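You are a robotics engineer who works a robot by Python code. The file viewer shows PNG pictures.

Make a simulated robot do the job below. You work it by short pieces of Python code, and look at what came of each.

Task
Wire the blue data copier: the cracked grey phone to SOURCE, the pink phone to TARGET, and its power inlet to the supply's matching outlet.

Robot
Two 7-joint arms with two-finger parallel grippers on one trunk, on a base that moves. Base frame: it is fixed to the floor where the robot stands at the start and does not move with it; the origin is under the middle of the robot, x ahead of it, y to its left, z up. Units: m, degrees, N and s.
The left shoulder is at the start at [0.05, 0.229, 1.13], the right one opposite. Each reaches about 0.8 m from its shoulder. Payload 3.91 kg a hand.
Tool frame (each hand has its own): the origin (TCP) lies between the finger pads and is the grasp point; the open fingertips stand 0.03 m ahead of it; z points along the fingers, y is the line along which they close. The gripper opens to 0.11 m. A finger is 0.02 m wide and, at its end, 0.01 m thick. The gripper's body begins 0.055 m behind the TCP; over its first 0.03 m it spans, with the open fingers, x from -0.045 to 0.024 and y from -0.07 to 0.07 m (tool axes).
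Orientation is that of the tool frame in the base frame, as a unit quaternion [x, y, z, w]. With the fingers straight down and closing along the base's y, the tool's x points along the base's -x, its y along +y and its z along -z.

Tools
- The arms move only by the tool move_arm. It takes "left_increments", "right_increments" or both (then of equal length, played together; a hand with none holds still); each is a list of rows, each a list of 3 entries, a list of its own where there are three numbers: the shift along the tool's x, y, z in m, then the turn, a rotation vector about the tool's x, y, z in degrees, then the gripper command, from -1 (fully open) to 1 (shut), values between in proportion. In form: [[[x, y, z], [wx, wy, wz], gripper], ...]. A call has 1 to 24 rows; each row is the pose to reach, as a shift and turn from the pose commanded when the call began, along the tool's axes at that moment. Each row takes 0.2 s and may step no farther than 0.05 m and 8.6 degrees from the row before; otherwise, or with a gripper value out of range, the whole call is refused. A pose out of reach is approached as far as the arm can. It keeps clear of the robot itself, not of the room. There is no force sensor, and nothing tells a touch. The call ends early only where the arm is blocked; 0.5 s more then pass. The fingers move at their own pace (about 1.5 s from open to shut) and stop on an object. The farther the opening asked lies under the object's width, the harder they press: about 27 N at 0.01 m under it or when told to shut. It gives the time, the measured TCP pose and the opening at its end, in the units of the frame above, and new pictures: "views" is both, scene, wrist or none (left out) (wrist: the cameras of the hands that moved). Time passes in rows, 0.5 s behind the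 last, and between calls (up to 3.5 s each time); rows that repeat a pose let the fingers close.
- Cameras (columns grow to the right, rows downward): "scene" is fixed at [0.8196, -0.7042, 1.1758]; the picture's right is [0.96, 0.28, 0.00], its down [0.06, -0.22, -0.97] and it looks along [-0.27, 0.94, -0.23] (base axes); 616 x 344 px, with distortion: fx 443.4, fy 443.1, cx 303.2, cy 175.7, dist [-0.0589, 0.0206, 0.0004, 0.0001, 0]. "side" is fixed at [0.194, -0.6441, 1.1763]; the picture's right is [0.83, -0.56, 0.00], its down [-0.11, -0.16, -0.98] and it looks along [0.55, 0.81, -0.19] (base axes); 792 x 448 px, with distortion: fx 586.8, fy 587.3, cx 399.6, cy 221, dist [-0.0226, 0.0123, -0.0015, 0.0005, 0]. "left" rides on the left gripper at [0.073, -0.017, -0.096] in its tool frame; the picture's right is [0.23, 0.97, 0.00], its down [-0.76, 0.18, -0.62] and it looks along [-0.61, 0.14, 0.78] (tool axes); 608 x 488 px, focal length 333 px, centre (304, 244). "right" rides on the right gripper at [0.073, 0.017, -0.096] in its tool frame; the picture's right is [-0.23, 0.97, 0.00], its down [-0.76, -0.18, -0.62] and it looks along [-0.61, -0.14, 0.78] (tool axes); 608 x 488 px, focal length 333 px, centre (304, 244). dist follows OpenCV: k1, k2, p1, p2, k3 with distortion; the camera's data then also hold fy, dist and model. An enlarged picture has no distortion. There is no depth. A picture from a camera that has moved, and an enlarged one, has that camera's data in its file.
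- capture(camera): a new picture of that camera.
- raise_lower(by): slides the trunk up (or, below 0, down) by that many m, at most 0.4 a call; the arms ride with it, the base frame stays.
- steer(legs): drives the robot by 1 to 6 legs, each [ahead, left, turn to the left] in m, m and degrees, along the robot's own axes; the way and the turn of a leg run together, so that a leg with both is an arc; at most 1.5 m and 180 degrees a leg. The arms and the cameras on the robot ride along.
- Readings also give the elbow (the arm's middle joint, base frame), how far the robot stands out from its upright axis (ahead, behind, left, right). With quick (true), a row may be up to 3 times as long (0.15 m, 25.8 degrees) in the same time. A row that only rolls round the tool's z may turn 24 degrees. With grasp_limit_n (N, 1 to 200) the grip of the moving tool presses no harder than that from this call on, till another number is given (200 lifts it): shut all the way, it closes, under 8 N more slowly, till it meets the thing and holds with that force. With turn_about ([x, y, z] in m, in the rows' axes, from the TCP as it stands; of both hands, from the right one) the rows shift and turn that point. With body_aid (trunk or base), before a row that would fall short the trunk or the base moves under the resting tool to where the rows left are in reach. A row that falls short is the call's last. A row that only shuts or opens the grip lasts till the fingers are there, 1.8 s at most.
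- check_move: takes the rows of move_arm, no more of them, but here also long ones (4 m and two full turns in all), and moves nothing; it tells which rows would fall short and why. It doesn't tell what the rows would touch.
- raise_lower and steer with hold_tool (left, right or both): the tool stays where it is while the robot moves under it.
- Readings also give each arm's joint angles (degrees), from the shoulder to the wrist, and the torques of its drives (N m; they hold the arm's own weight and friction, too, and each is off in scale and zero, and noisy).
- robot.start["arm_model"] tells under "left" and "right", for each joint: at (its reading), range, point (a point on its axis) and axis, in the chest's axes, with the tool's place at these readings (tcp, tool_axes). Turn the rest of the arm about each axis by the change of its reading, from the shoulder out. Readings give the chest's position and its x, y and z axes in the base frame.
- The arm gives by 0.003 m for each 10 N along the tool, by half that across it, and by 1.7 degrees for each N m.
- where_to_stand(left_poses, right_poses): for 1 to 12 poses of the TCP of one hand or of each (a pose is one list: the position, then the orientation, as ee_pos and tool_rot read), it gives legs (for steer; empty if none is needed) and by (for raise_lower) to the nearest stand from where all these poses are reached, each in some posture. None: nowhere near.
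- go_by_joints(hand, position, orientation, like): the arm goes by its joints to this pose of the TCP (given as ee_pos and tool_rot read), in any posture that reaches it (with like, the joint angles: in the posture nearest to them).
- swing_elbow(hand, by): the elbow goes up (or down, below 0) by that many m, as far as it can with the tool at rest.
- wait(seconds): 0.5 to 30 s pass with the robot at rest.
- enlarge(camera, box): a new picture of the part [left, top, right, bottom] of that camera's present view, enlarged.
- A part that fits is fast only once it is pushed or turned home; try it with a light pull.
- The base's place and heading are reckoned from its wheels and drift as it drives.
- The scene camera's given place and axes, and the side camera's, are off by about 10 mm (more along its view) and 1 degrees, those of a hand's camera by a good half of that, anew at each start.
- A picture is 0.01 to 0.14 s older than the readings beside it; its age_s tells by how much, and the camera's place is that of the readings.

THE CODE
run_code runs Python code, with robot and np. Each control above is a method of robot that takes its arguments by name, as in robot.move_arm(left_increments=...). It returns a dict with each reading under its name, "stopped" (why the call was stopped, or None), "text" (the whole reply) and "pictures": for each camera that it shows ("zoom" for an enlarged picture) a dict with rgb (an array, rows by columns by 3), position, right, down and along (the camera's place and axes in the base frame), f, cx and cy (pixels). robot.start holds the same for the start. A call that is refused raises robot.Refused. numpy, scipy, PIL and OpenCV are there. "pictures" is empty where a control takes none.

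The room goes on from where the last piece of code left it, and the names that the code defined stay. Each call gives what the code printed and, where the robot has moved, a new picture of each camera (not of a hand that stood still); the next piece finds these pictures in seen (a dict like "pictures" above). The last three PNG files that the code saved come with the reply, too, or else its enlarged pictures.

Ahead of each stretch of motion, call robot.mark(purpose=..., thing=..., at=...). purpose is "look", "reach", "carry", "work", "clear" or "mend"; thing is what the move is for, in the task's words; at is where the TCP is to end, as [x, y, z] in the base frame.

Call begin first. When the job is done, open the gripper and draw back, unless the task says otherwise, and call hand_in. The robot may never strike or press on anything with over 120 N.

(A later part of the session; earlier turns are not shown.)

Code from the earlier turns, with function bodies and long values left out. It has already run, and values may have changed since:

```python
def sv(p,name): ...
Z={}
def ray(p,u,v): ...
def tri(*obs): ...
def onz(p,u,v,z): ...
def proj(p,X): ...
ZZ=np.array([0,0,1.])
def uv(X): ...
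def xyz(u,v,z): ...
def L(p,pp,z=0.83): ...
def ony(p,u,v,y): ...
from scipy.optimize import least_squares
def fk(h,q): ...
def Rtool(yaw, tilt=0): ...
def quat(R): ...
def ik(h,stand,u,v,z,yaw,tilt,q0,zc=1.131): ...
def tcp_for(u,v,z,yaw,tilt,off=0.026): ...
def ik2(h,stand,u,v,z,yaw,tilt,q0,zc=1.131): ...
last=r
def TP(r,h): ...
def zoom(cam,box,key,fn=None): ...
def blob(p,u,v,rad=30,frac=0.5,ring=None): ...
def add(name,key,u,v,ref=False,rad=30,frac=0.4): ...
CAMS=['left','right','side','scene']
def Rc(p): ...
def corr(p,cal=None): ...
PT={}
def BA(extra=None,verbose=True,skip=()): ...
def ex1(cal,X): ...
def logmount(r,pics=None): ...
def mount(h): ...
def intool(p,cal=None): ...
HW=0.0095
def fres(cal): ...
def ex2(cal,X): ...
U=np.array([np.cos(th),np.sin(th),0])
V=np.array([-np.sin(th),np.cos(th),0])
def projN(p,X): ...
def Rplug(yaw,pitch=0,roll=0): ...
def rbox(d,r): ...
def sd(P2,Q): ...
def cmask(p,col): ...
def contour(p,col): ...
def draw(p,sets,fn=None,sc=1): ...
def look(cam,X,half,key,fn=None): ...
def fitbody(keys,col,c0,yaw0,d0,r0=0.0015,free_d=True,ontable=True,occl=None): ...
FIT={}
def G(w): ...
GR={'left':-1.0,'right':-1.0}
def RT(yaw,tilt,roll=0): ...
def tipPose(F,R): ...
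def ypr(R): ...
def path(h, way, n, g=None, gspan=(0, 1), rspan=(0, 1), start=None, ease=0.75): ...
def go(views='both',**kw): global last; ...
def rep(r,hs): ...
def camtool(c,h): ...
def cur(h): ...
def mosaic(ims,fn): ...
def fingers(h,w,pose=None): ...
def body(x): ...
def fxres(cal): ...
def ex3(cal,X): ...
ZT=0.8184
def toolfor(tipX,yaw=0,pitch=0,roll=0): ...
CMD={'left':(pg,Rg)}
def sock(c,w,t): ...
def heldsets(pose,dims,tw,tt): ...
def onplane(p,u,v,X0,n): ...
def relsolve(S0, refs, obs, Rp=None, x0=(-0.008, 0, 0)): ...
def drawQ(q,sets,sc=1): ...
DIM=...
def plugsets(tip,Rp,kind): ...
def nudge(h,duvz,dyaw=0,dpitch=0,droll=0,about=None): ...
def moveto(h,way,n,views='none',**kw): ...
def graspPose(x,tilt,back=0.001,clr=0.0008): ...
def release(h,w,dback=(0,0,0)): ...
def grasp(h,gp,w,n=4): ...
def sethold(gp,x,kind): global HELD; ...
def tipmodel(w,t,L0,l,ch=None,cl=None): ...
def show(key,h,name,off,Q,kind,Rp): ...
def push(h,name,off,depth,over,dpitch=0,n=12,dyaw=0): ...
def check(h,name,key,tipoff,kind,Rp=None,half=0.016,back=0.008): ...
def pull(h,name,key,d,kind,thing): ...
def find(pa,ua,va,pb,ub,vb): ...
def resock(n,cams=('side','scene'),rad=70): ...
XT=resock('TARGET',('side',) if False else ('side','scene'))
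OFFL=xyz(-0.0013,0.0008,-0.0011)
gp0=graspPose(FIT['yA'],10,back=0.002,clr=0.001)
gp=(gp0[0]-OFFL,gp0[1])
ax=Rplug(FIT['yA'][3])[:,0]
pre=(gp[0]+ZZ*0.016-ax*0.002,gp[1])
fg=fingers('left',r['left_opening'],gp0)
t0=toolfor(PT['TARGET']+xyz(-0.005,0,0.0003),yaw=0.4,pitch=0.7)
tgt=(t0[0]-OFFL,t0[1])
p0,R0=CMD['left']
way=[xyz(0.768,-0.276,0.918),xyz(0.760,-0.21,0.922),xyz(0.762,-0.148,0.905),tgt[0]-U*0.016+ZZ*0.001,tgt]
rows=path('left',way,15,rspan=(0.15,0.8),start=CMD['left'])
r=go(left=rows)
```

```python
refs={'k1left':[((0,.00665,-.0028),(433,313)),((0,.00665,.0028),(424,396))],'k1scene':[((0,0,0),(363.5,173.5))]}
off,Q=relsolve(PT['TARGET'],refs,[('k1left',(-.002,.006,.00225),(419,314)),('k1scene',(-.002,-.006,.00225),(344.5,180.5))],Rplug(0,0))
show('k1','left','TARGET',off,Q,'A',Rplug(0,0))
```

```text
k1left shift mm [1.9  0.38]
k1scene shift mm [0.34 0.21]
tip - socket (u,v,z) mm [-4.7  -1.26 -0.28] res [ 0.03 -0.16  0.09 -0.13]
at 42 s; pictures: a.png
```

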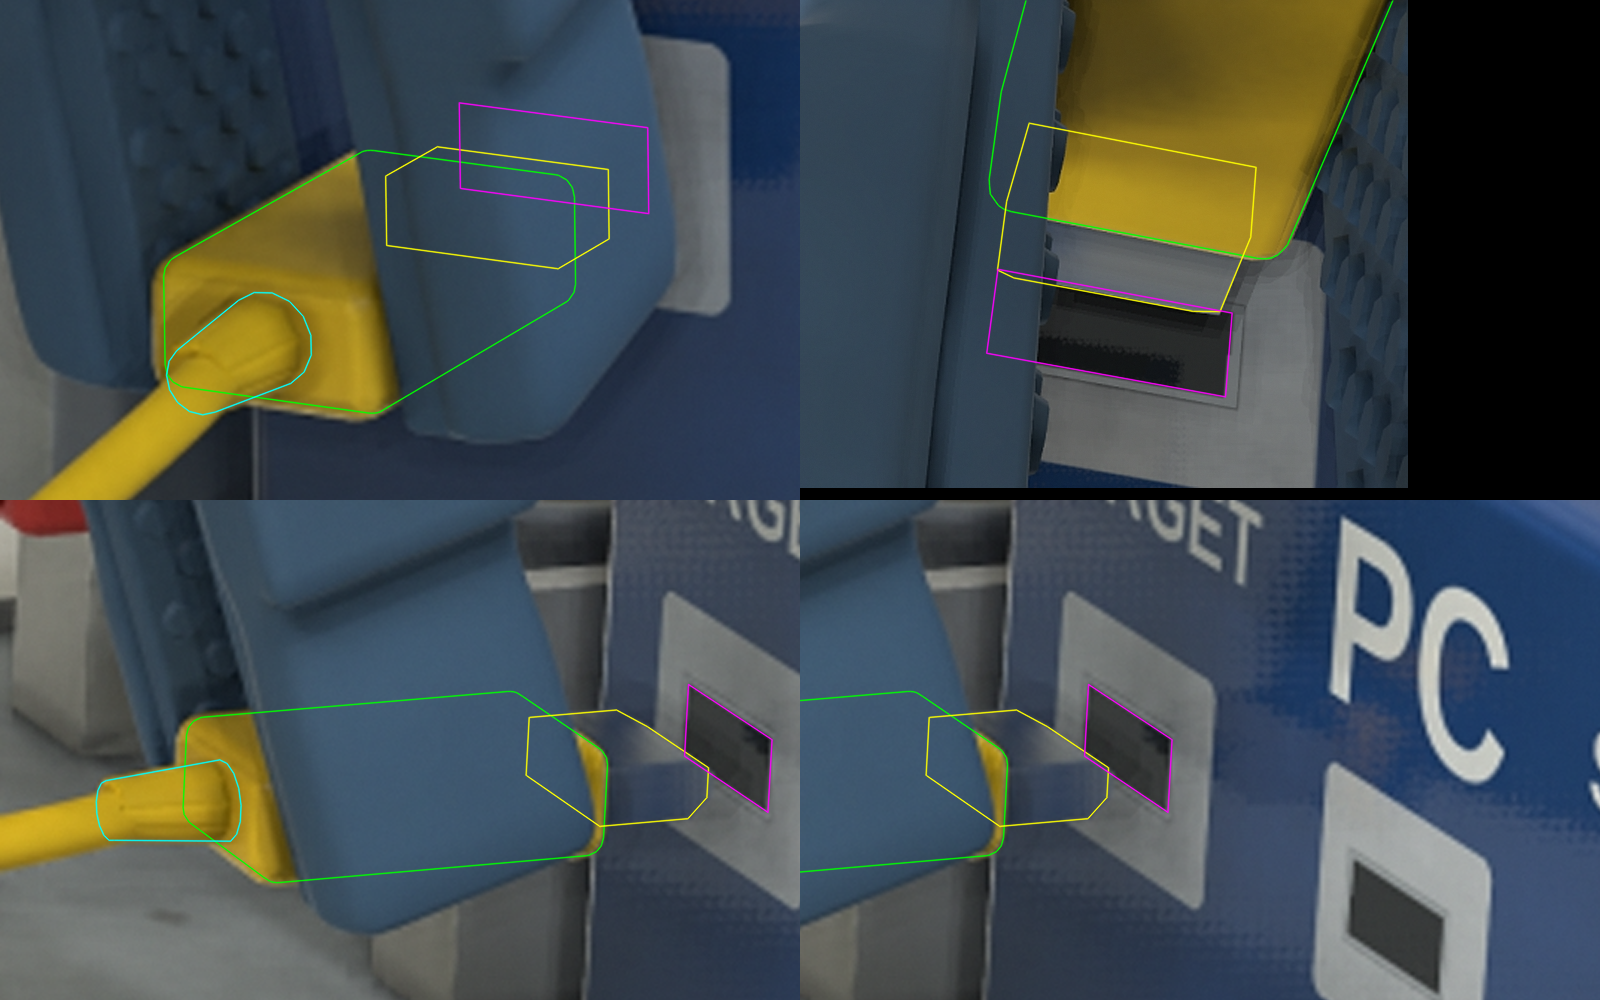

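```python
robot.mark(purpose='work',thing='push the yellow lead into TARGET',at=list(map(float,CMD['left'][0]+U*0.0137)))
r=push('left','TARGET',(-0.0047,-0.0011,-0.0003),0.009,0.0078,n=11)
check('left','TARGET','k2',(0.009,0,0),'A')
XP=resock('PC'); X12=resock('12IN')
```

```text
t 43.9 stopped None
left F [ 0.8076 -0.1533  0.852 ] ypr [-0.03 17.22  0.27] open 0.0148 q [99.5, 9.2, -116.5, 81.8, -94.8, 64.5, -95.7] el [0.6576 0.1125 1.1727] tq [13.74, 3.02, 7.65, -9.87, -3.09, -1.14, -0.18]
cmd [ 0.8155 -0.1521  0.8501] [ 0.4    18.2348  0.    ]
PC [ 0.8225 -0.1928  0.8514] moved [ 0.697  -0.0634 -0.1389] [0.0669 0.0669]
12IN [ 0.8225 -0.2759  0.8514] moved [ 0.6417 -0.0088 -0.1931] [0.0692 0.0692]
at 44 s; pictures: scene, left, side, a.png, b.png
```

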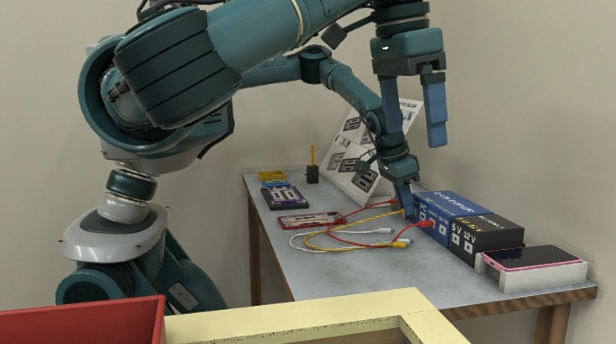

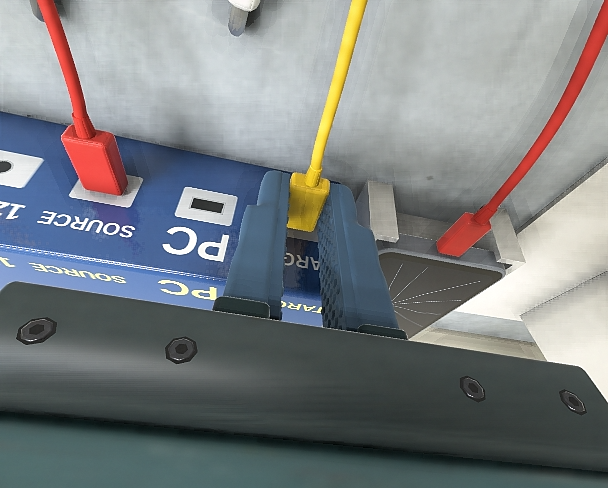

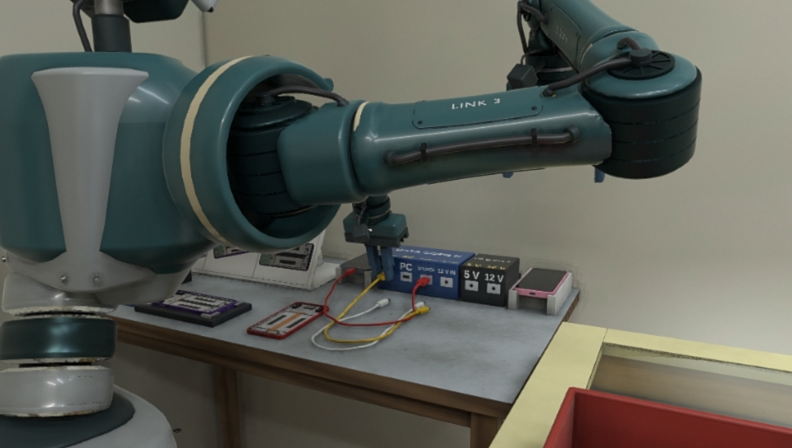

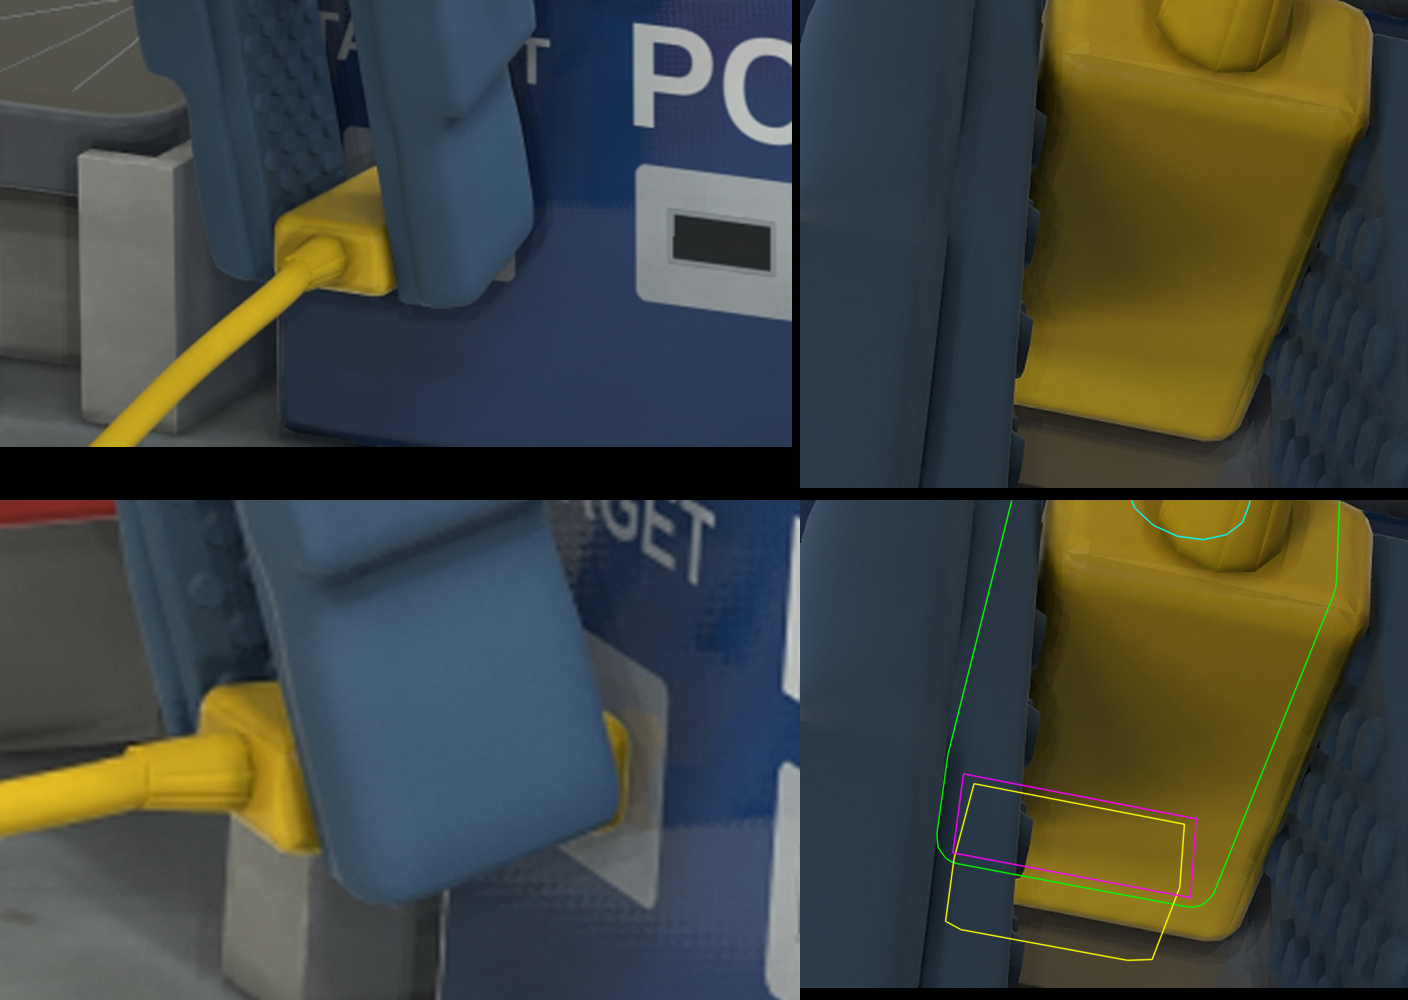

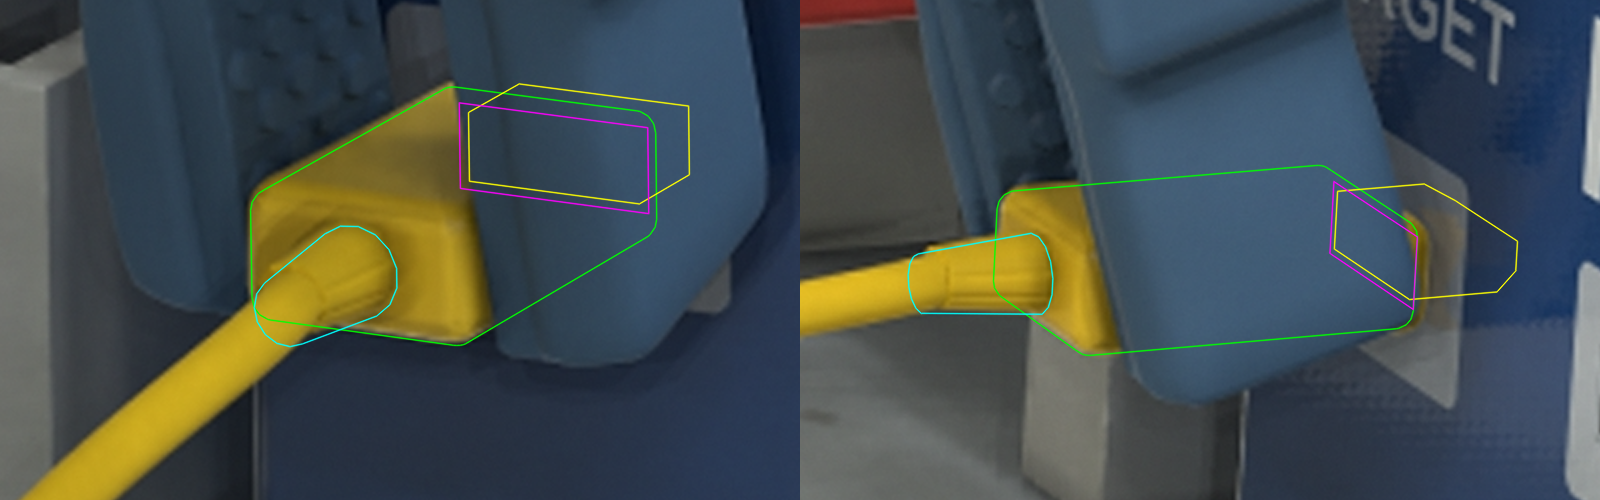

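```python
PT['12IN']=X12; PT['PC']=XP
r=pull('left','TARGET','k3',0.0098,'A','the yellow lead at TARGET')
look('side',xyz(0.69,-0.22,0.83),0.14,'ovs'); look('scene',xyz(0.69,-0.22,0.83),0.14,'ovc'); look('right',xyz(0.72,-0.24,0.83),0.10,'ovr'); zoom('left',[0,0,460,369],'ovl')
mosaic([Z[k]['rgb'] for k in('ovs','ovr','ovc','ovl')],'c.png')
```

```text
t 44.8 stopped None
left F [ 0.8073 -0.1519  0.8511] ypr [ 0.18 18.37  0.05] open 0.0148 q [100.0, 9.6, -116.9, 83.7, -96.7, 63.9, -93.6] el [0.659  0.1144 1.179 ] tq [11.22, -0.11, 7.14, -0.38, 0.16, 0.47, 0.05]
cmd [ 0.8057 -0.1521  0.8501]
at 45 s; pictures: scene, side, a.png, b.png, c.png
```

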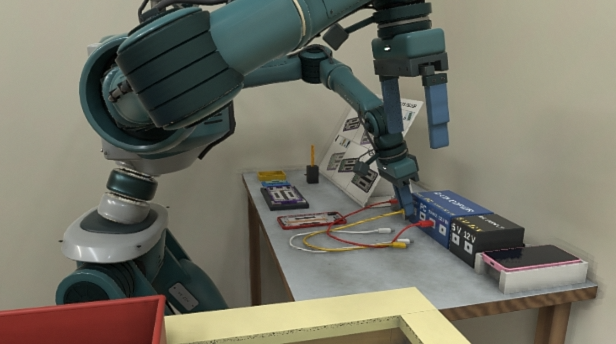

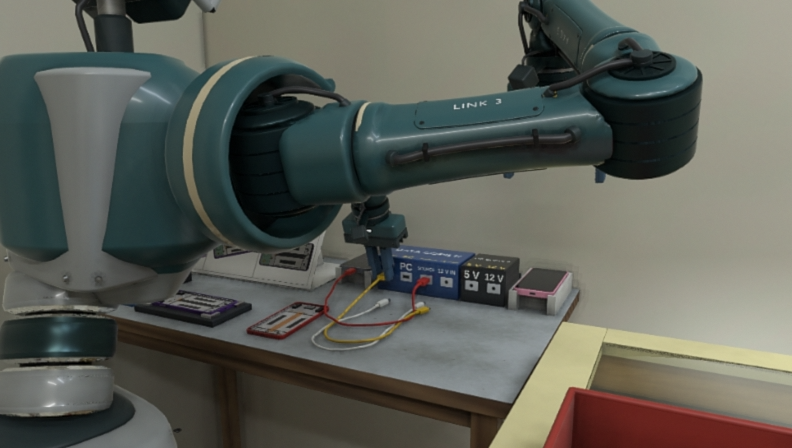

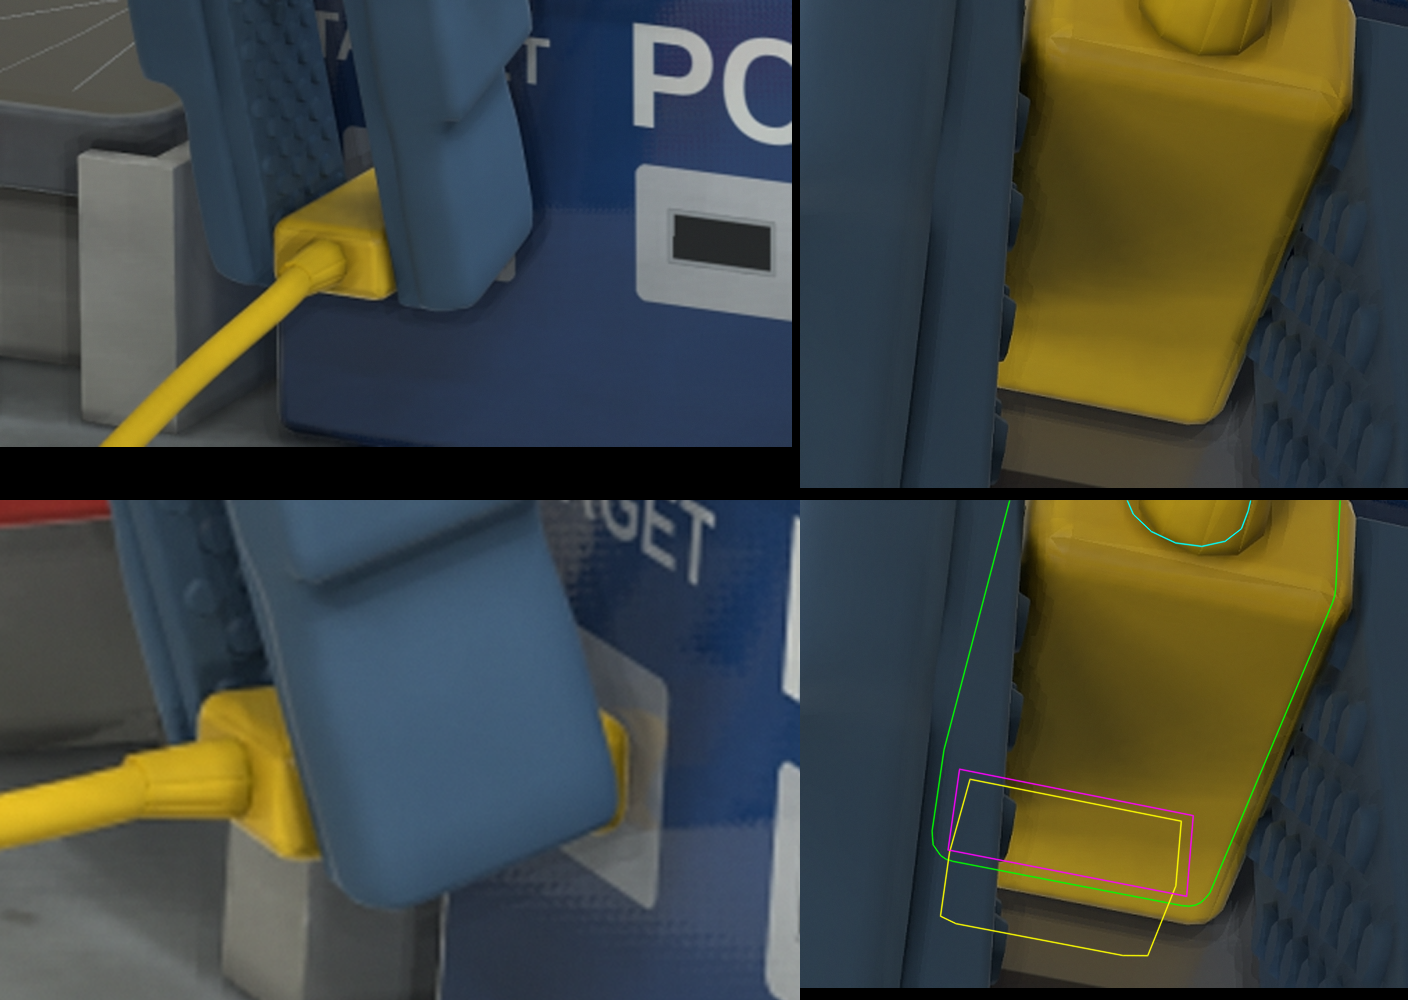

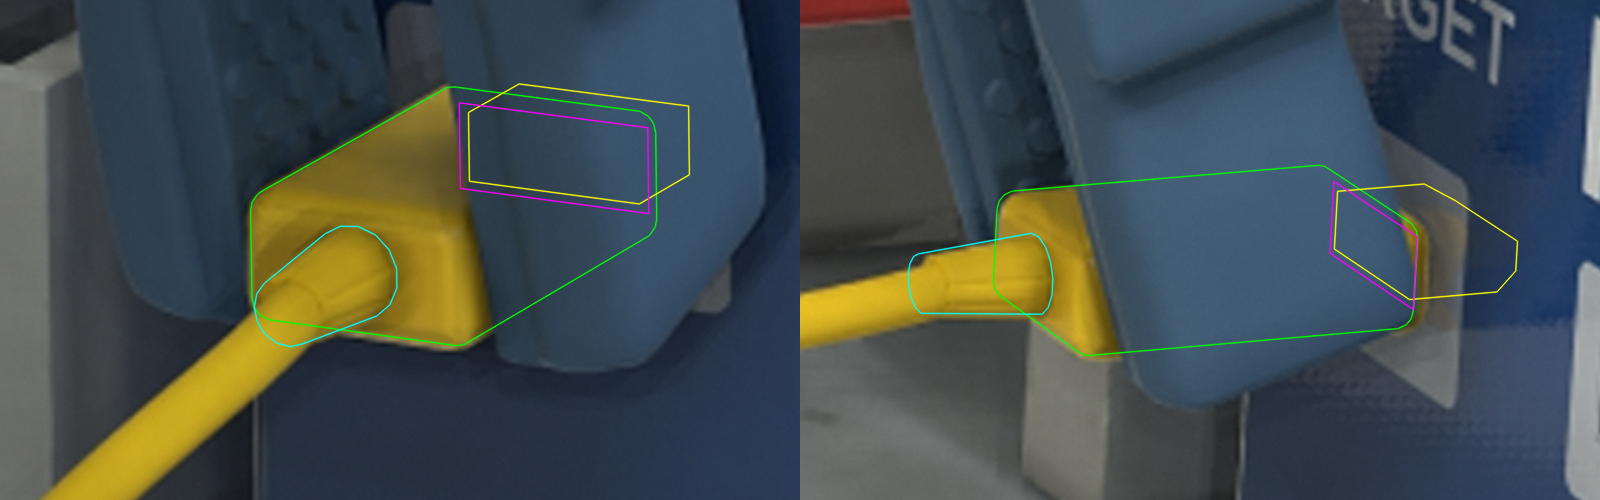

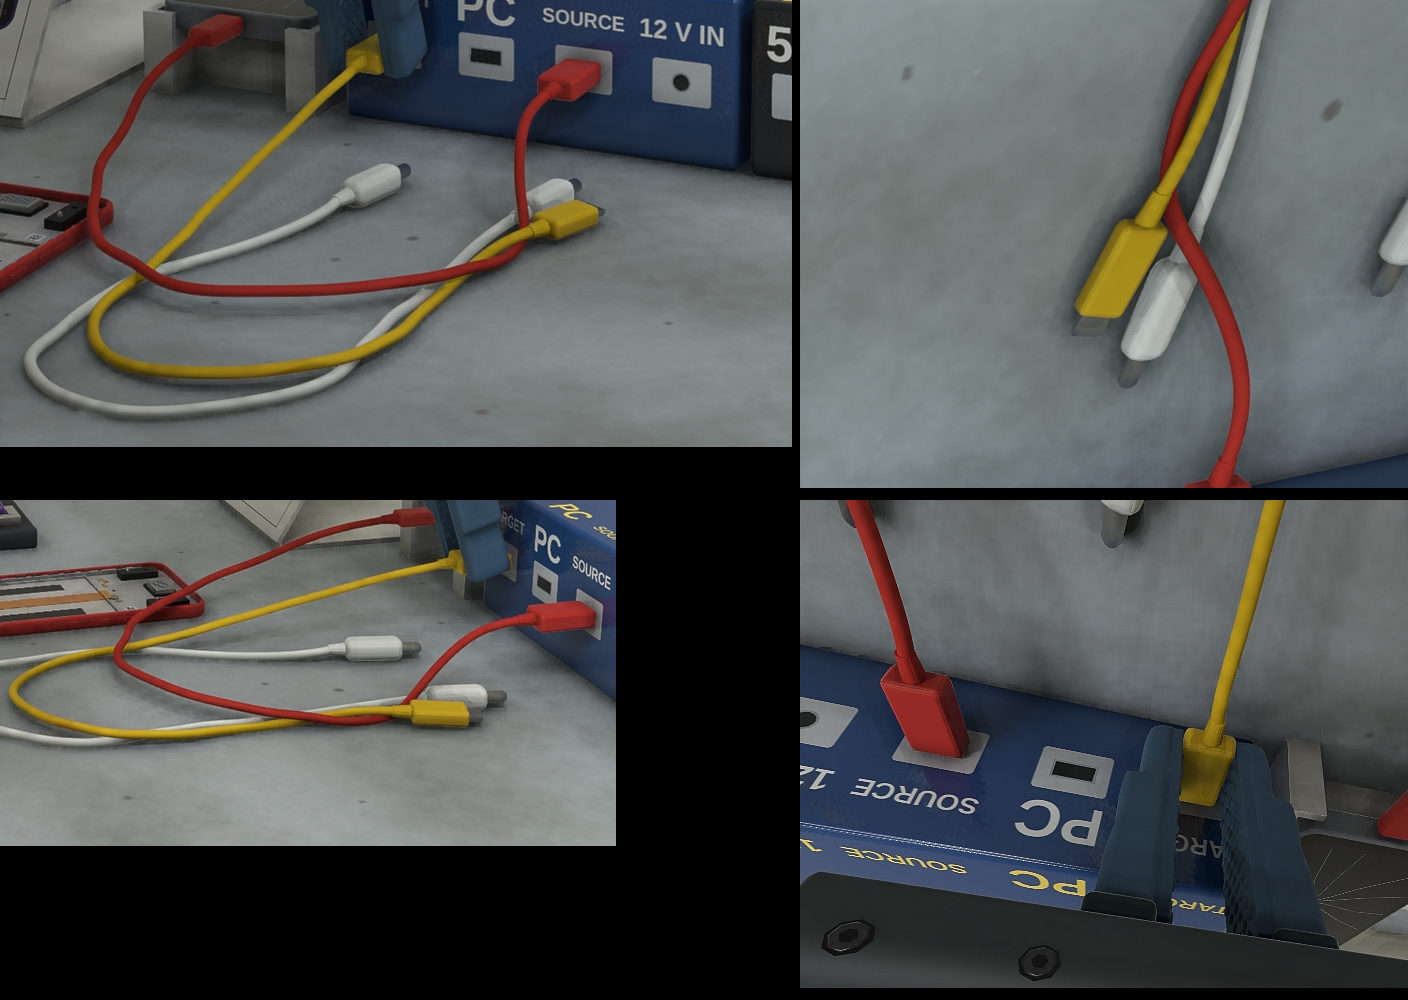

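```python
XC=find('ovs',567,218,'ovc',440,213); print(uv(XC))
ks=[]
for cam in ('right','side','scene'): look(cam,XC+V*0.008+U*0.004,0.04,'yC3'+cam); ks.append('yC3'+cam)
FIT['yC'],M=fitbody(ks,'y',XC,-16,np.array([.0244,.012,.007]),free_d=False)
mosaic([draw(Z[k],[(M,(0,255,0),'hull')]) for k in ks],'a.png')
```

```text
[ 0.7354 -0.2662  0.8239]
centre [ 0.7375 -0.2643  0.8227] ypr [-15.2  -2.2   3.2] dims [24.4 12.   7.   1.2] rms [0.08, 0.11, 0.18]
at 45 s; pictures: a.png
```

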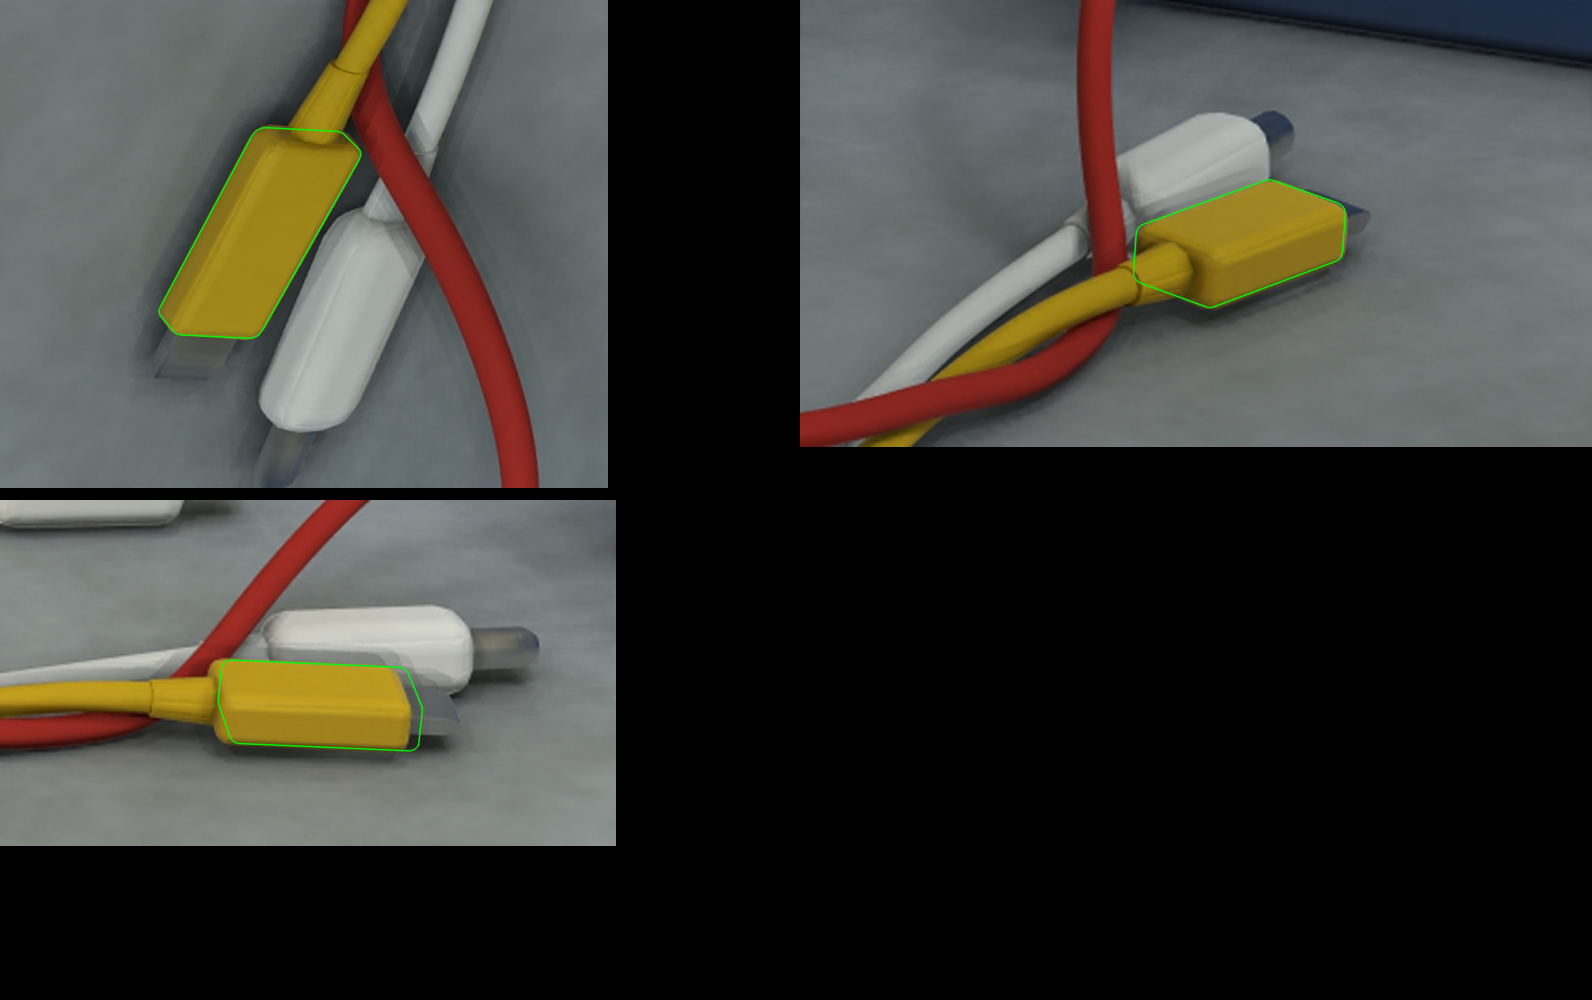

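```python
FIT['yC'],M=fitbody(['yC3side','yC3scene'],'y',FIT['yC'][:3],-15,np.array([.0244,.012,.007]),free_d=False)
x=FIT['yC']; Rp=Rplug(x[3]); loc=lambda X:(Rp.T@(X-np.r_[x[:2],ZT]))*1000
qs,qc,qr=corr(Z['yC3side']),corr(Z['yC3scene']),corr(Z['yC3right'])
# shift right camera to agree with fixed cameras on the yellow plug
e=proj(qr,xyz(0.7375,-0.2643,0.8227))-proj(qr,x[:3]); d=(x[:3]-qr['position'])@qr['along']; qr['position']=qr['position']-(qr['right']*e[0]+qr['down']*e[1])*d/qr['f']
for n,o in [('w2 tip',[(qs,481,127),(qc,538,144),(qr,277,478)]),('w2 boot end',[(qs,277,238),(qc,203,153),(qr,421,150)]),('y boot end',[(qs,328,284),(qc,151,198),(qr,348,68)])]:
    X,e=tri(*o); print(n,uv(X),loc(X).round(1),np.round(e,4))
def curve(qa,pa,qb,pb):
    pb=np.array(pb,float); t=np.linspace(0,len(pb)-1,200); B=np.c_[np.interp(t,range(len(pb)),pb[:,0]),np.interp(t,range(len(pb)),pb[:,1])]; out=[]
    for a in pa:
        c=[tri((qa,*a),(qb,*b)) for b in B]; k=np.argmin([cc[1][0] for cc in c]); out.append(c[k][0])
    return np.array(out)
for X in curve(qc,[(160,205),(185,172),(230,128),(280,68),(340,8)],qr,[(352,10),(360,70),(378,130),(430,215),(480,310),(510,400),(520,480)]): print('red',uv(X),loc(X).round(1))
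for u,v in [(305,135),(283,200)]: pass
print('w2 body corners',[loc(onz(qc,u,v,0.8235)).round(1) for u,v in [(265,140),(470,150)]])
```

```text
centre [ 0.7356 -0.2649  0.8233] ypr [-17.3  -1.5   2.5] dims [24.4 12.   7.   1.2] rms [0.2, 0.12]
w2 tip [ 0.7731 -0.2535  0.8233] [32.4 22.1  4.9] [0.0005 0.0007 0.0012]
w2 boot end [ 0.7287 -0.2477  0.824 ] [-11.7  14.4   5.6] [0.0006 0.0001 0.0004]
y boot end [ 0.7157 -0.2601  0.8243] [-20.4  -1.3   5.9] [0.0002 0.0002 0.0003]
red [ 0.7192 -0.2555  0.8209] [-18.4   4.2   2.5]
red [ 0.7227 -0.255   0.825 ] [-15.2   5.6   6.6]
red [ 0.7316 -0.2492  0.8279] [-8.5 13.8  9.5]
red [ 0.7409 -0.2437  0.8333] [-1.2 21.8 14.9]
red [ 0.7519 -0.2383  0.8387] [ 7.7 30.3 20.3]
w2 body corners [array([-2.8, 20.8,  5.1]), array([23.7, 18.9,  5.1])]
at 45 s; pictures: none, as the robot has not moved
```

```python
CMD['right']=tipPose(xyz(0.6358,-0.5003,1.0792),RT(0.1,10.15,0.05))
p,R=TP(last,'right'); print(uv(p+R[:,2]*.03),ypr(R))
x=FIT['yC']; Rp=Rplug(x[3]); TILT=13; W=0.024; Rd=RT(x[3],TILT)
def dragPose(cx,cy,z):
    # rear inner corner of the left finger at (cx,cy) in the plug's frame, height z
    C=np.r_[x[:2],0]+Rp[:,0]*cx+Rp[:,1]*cy+ZZ*z; return C-Rd@np.array([HW,W/2,0.03]),Rd
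preD=dragPose(0.001,-0.003,0.8405)
p0,R0=CMD['left']
robot.mark(purpose='clear',thing='large plug of the yellow lead in TARGET',at=list(map(float,p0)))
release('left',0.026)
Lpark=tipPose(xyz(0.665,0.0,0.96),RT(-25,15))
Lr=path('left',[p0+ZZ*0.05-U*0.015,xyz(0.72,-0.10,0.975),Lpark],12,start=CMD['left'],rspan=(0.2,1)); Lr+=[Lr[-1]]*4
Rr=path('right',[xyz(0.71,-0.36,0.99),preD[0]+ZZ*0.05,preD],16,g=G(W),gspan=(0.1,0.75),rspan=(0,0.85),start=CMD['right'])
print(robot.check_move(left_increments=Lr,right_increments=Rr)['text'])
robot.mark(purpose='reach',thing='small plug of the yellow lead, for the pink phone',at=list(map(float,dragPose(0.002,-0.003,0.8245)[0])))
r=go(left=Lr,right=Rr); CMD['left']=Lpark; CMD['right']=preD
print('cmd',uv(preD[0]+Rd[:,2]*.03),ypr(Rd))
for cam in ('right','side','scene'): look(cam,x[:3]+ZZ*0.01-V*0.008,0.04,'g4'+cam)
fg=fingers('right',W,preD)
mosaic([draw(Z['g4'+c],[(body(x),(0,255,0),'hull')]+fg) for c in('side','right','scene')],'a.png')
```

```text
[ 0.6382 -0.5011  1.0783] [ 0.1285 10.2421  0.0947]
t 45.6 stopped None
left F [ 0.8055 -0.15    0.8511] ypr [ 0.41 18.12 -0.04] open 0.0259 q [99.9, 9.7, -116.8, 83.7, -96.3, 64.2, -93.5] el [0.659  0.1144 1.179 ] tq [11.4, 0.39, 7.59, -1.35, -0.26, -0.07, 0.05]
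every row is in reach
t 49.3 stopped None
left F [ 0.6632 -0.0003  0.96  ] ypr [-25.06  15.31   0.26] open 0.0259 q [121.3, 48.3, -114.3, 132.5, -89.1, 70.0, -114.0] el [0.5752 0.3139 1.2379] tq [6.55, -2.29, 6.94, -1.9, -0.18, -0.22, -0.02]
   by cam F [0.6639 0.001  0.9608] [-25.    15.27   0.2 ]
right F [ 0.7415 -0.2816  0.841 ] ypr [-17.03  12.67  -0.29] open 0.0245 q [82.2, 32.2, -93.5, 99.6, -110.4, 81.1, -102.1] el [ 0.5273 -0.5104  1.0904] tq [13.33, -0.39, 6.67, 1.03, -0.16, 0.04, 0.01]
   by cam F [ 0.7408 -0.282   0.8414] [-16.96  12.68  -0.27]
cmd [ 0.7409 -0.2823  0.8426] [-17.3125  13.       0.    ]
at 49 s; pictures: scene, right, left, side, a.png
```

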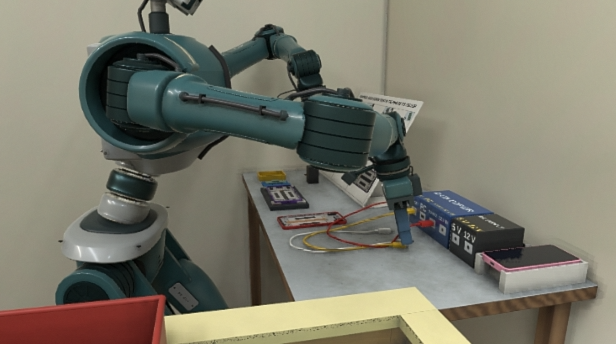

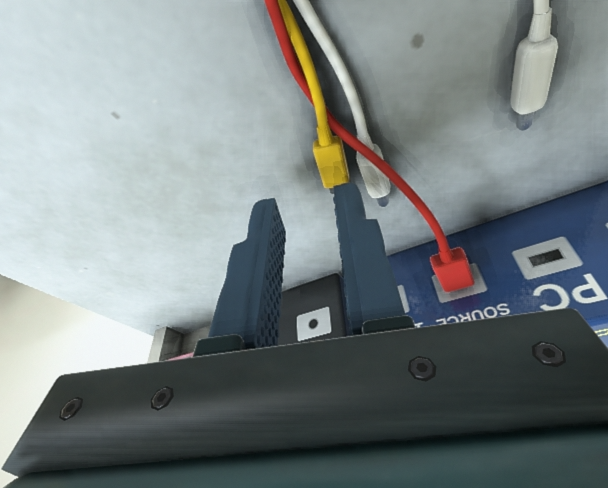

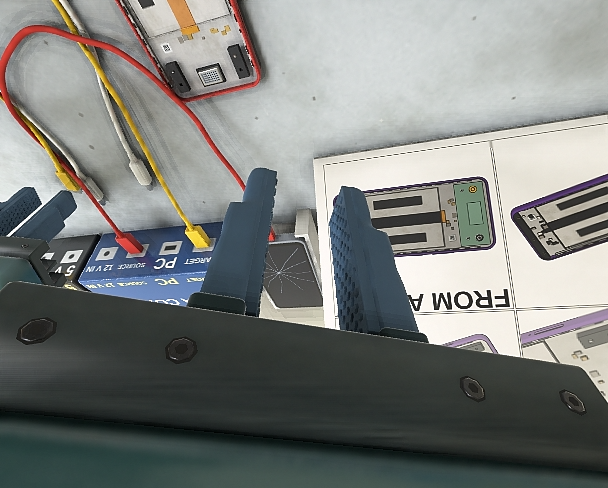

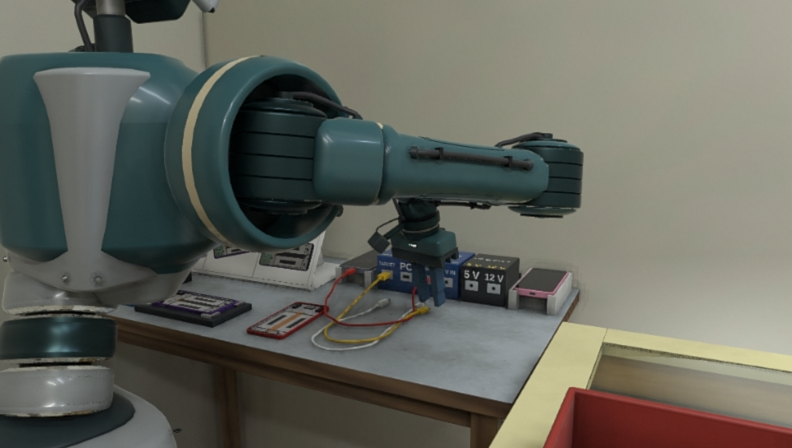

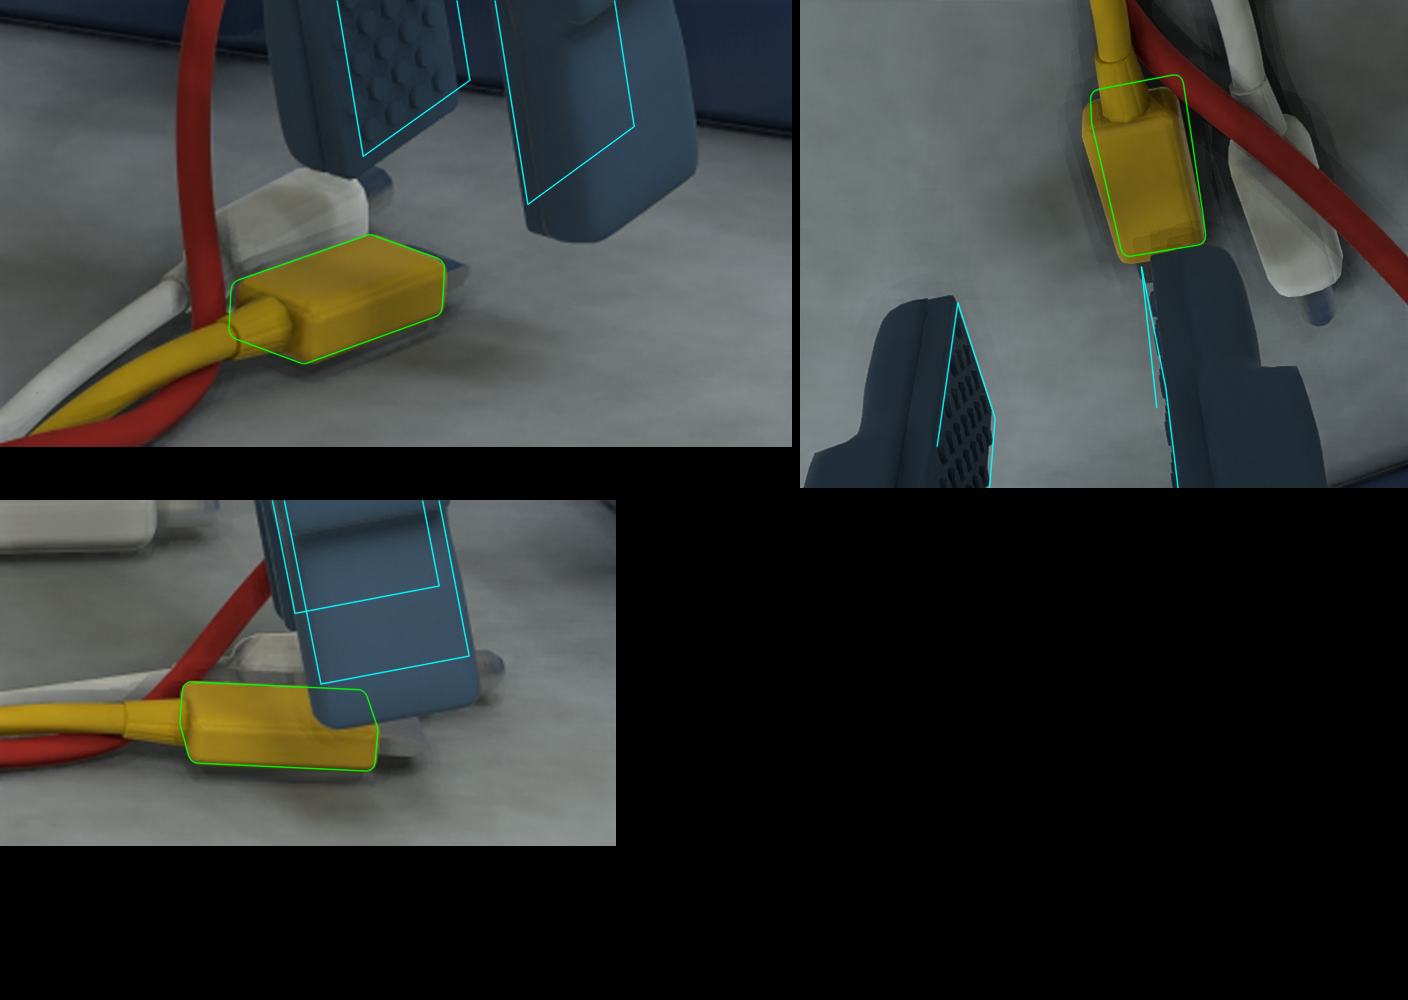

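```python
def fingeroff(pose,obs):
    p,R=pose
    def f(o):
        out=[]
        for k,t,px in obs:
            q=corr(Z[k]); X=p+R@np.array(t)+xyz(*o); out+=list((proj(q,X)-px)/q['f']*np.linalg.norm(X-q['position'])*1000)
        return np.array(out)
    s=least_squares(f,[0,0,0.],x_scale=.001); print('finger offset',(s.x*1000).round(2),s.fun.round(2)); return xyz(*s.x)
w=0.0245/2
OFFR=fingeroff(preD,[('g4side',(HW,w,.03),(353,180)),('g4side',(-HW,w,.03),(459,103)),('g4side',(HW,-w,.03),(526,229)),('g4scene',(HW,w,.03),(289,134))])
fg=fingers('right',0.0245,(preD[0]+OFFR,preD[1]))
mosaic([draw(Z['g4side'],fg,sc=2)[0:500,500:1300],draw(Z['g4scene'],fg,sc=2)[0:500,300:1100]],'a.png')
```

```text
finger offset [-0.24  0.68 -2.99] [ 0.19  0.06  0.27  0.14 -0.39  0.12  0.04 -0.32]
at 49 s; pictures: a.png
```

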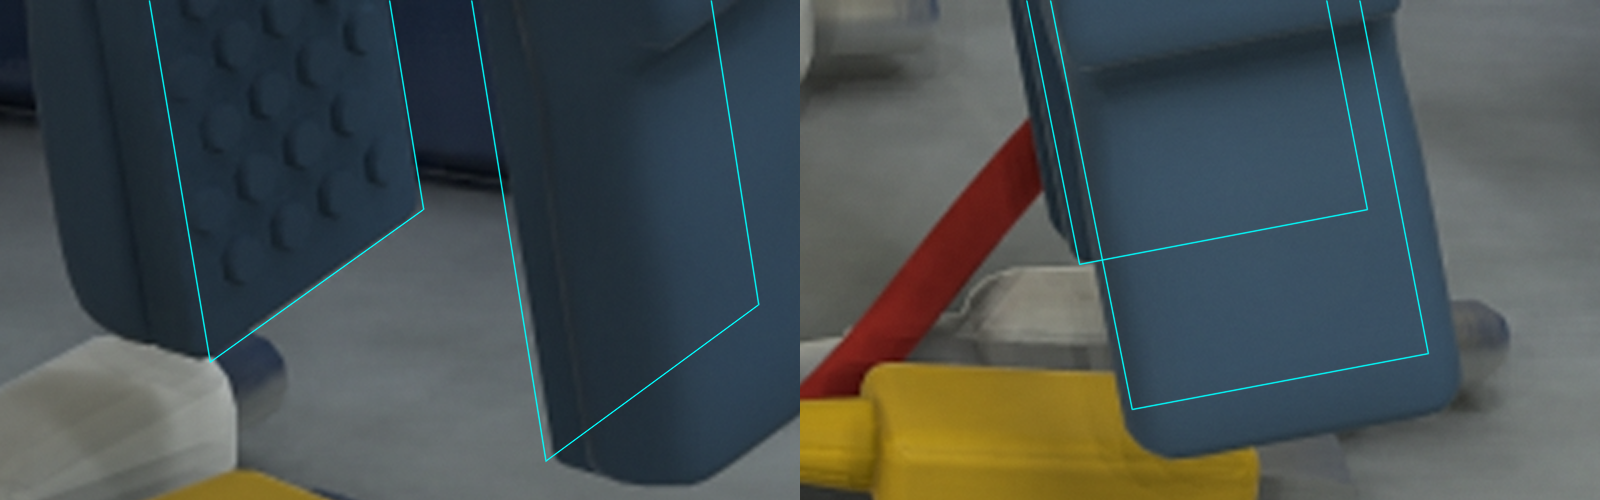

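```python
def D(cx,cy,z): p,R=dragPose(cx,cy,z); return p-OFFR
p0,R0=CMD['right']
pts_=[D(0.001,-0.003,0.833),D(0.001,-0.003,0.828),D(0.001,-0.003,0.8252),D(0.001,-0.003,0.8243),D(0.002,-0.0045,0.8243),D(0.0045,-0.008,0.8243),D(0.007,-0.012,0.8243),D(0.0095,-0.016,0.8243),D(0.011,-0.018,0.8243),D(0.011,-0.018,0.827),D(0.009,-0.017,0.832),D(0.005,-0.013,0.836)]
rows=[[list(map(float,R0.T@(p-p0))),[0,0,0],GR['right']] for p in pts_]
robot.mark(purpose='work',thing='slide the small plug of the yellow lead clear of the white plug, to make room for a finger',at=list(map(float,pts_[-1])))
r=go(right=rows); CMD['right']=(pts_[-1],R0)
Xe=x[:3]+Rp[:,0]*0.01-Rp[:,1]*0.012
for cam in CAMS: look(cam,Xe,0.045,'g5'+cam)
mosaic([Z['g5'+c]['rgb'] for c in('side','right','scene','left')],'a.png')
```

```text
t 52.3 stopped None
right F [ 0.7417 -0.2936  0.8407] ypr [-17.03  12.67  -0.29] open 0.0245 q [82.1, 33.7, -93.4, 99.8, -110.4, 80.6, -103.4] el [ 0.5181 -0.517   1.0916] tq [13.47, 0.38, 6.49, 1.08, -0.12, -0.04, -0.04]
   by cam F [ 0.7415 -0.2936  0.8423] [-16.99  12.69  -0.31]
at 52 s; pictures: scene, right, side, a.png
```

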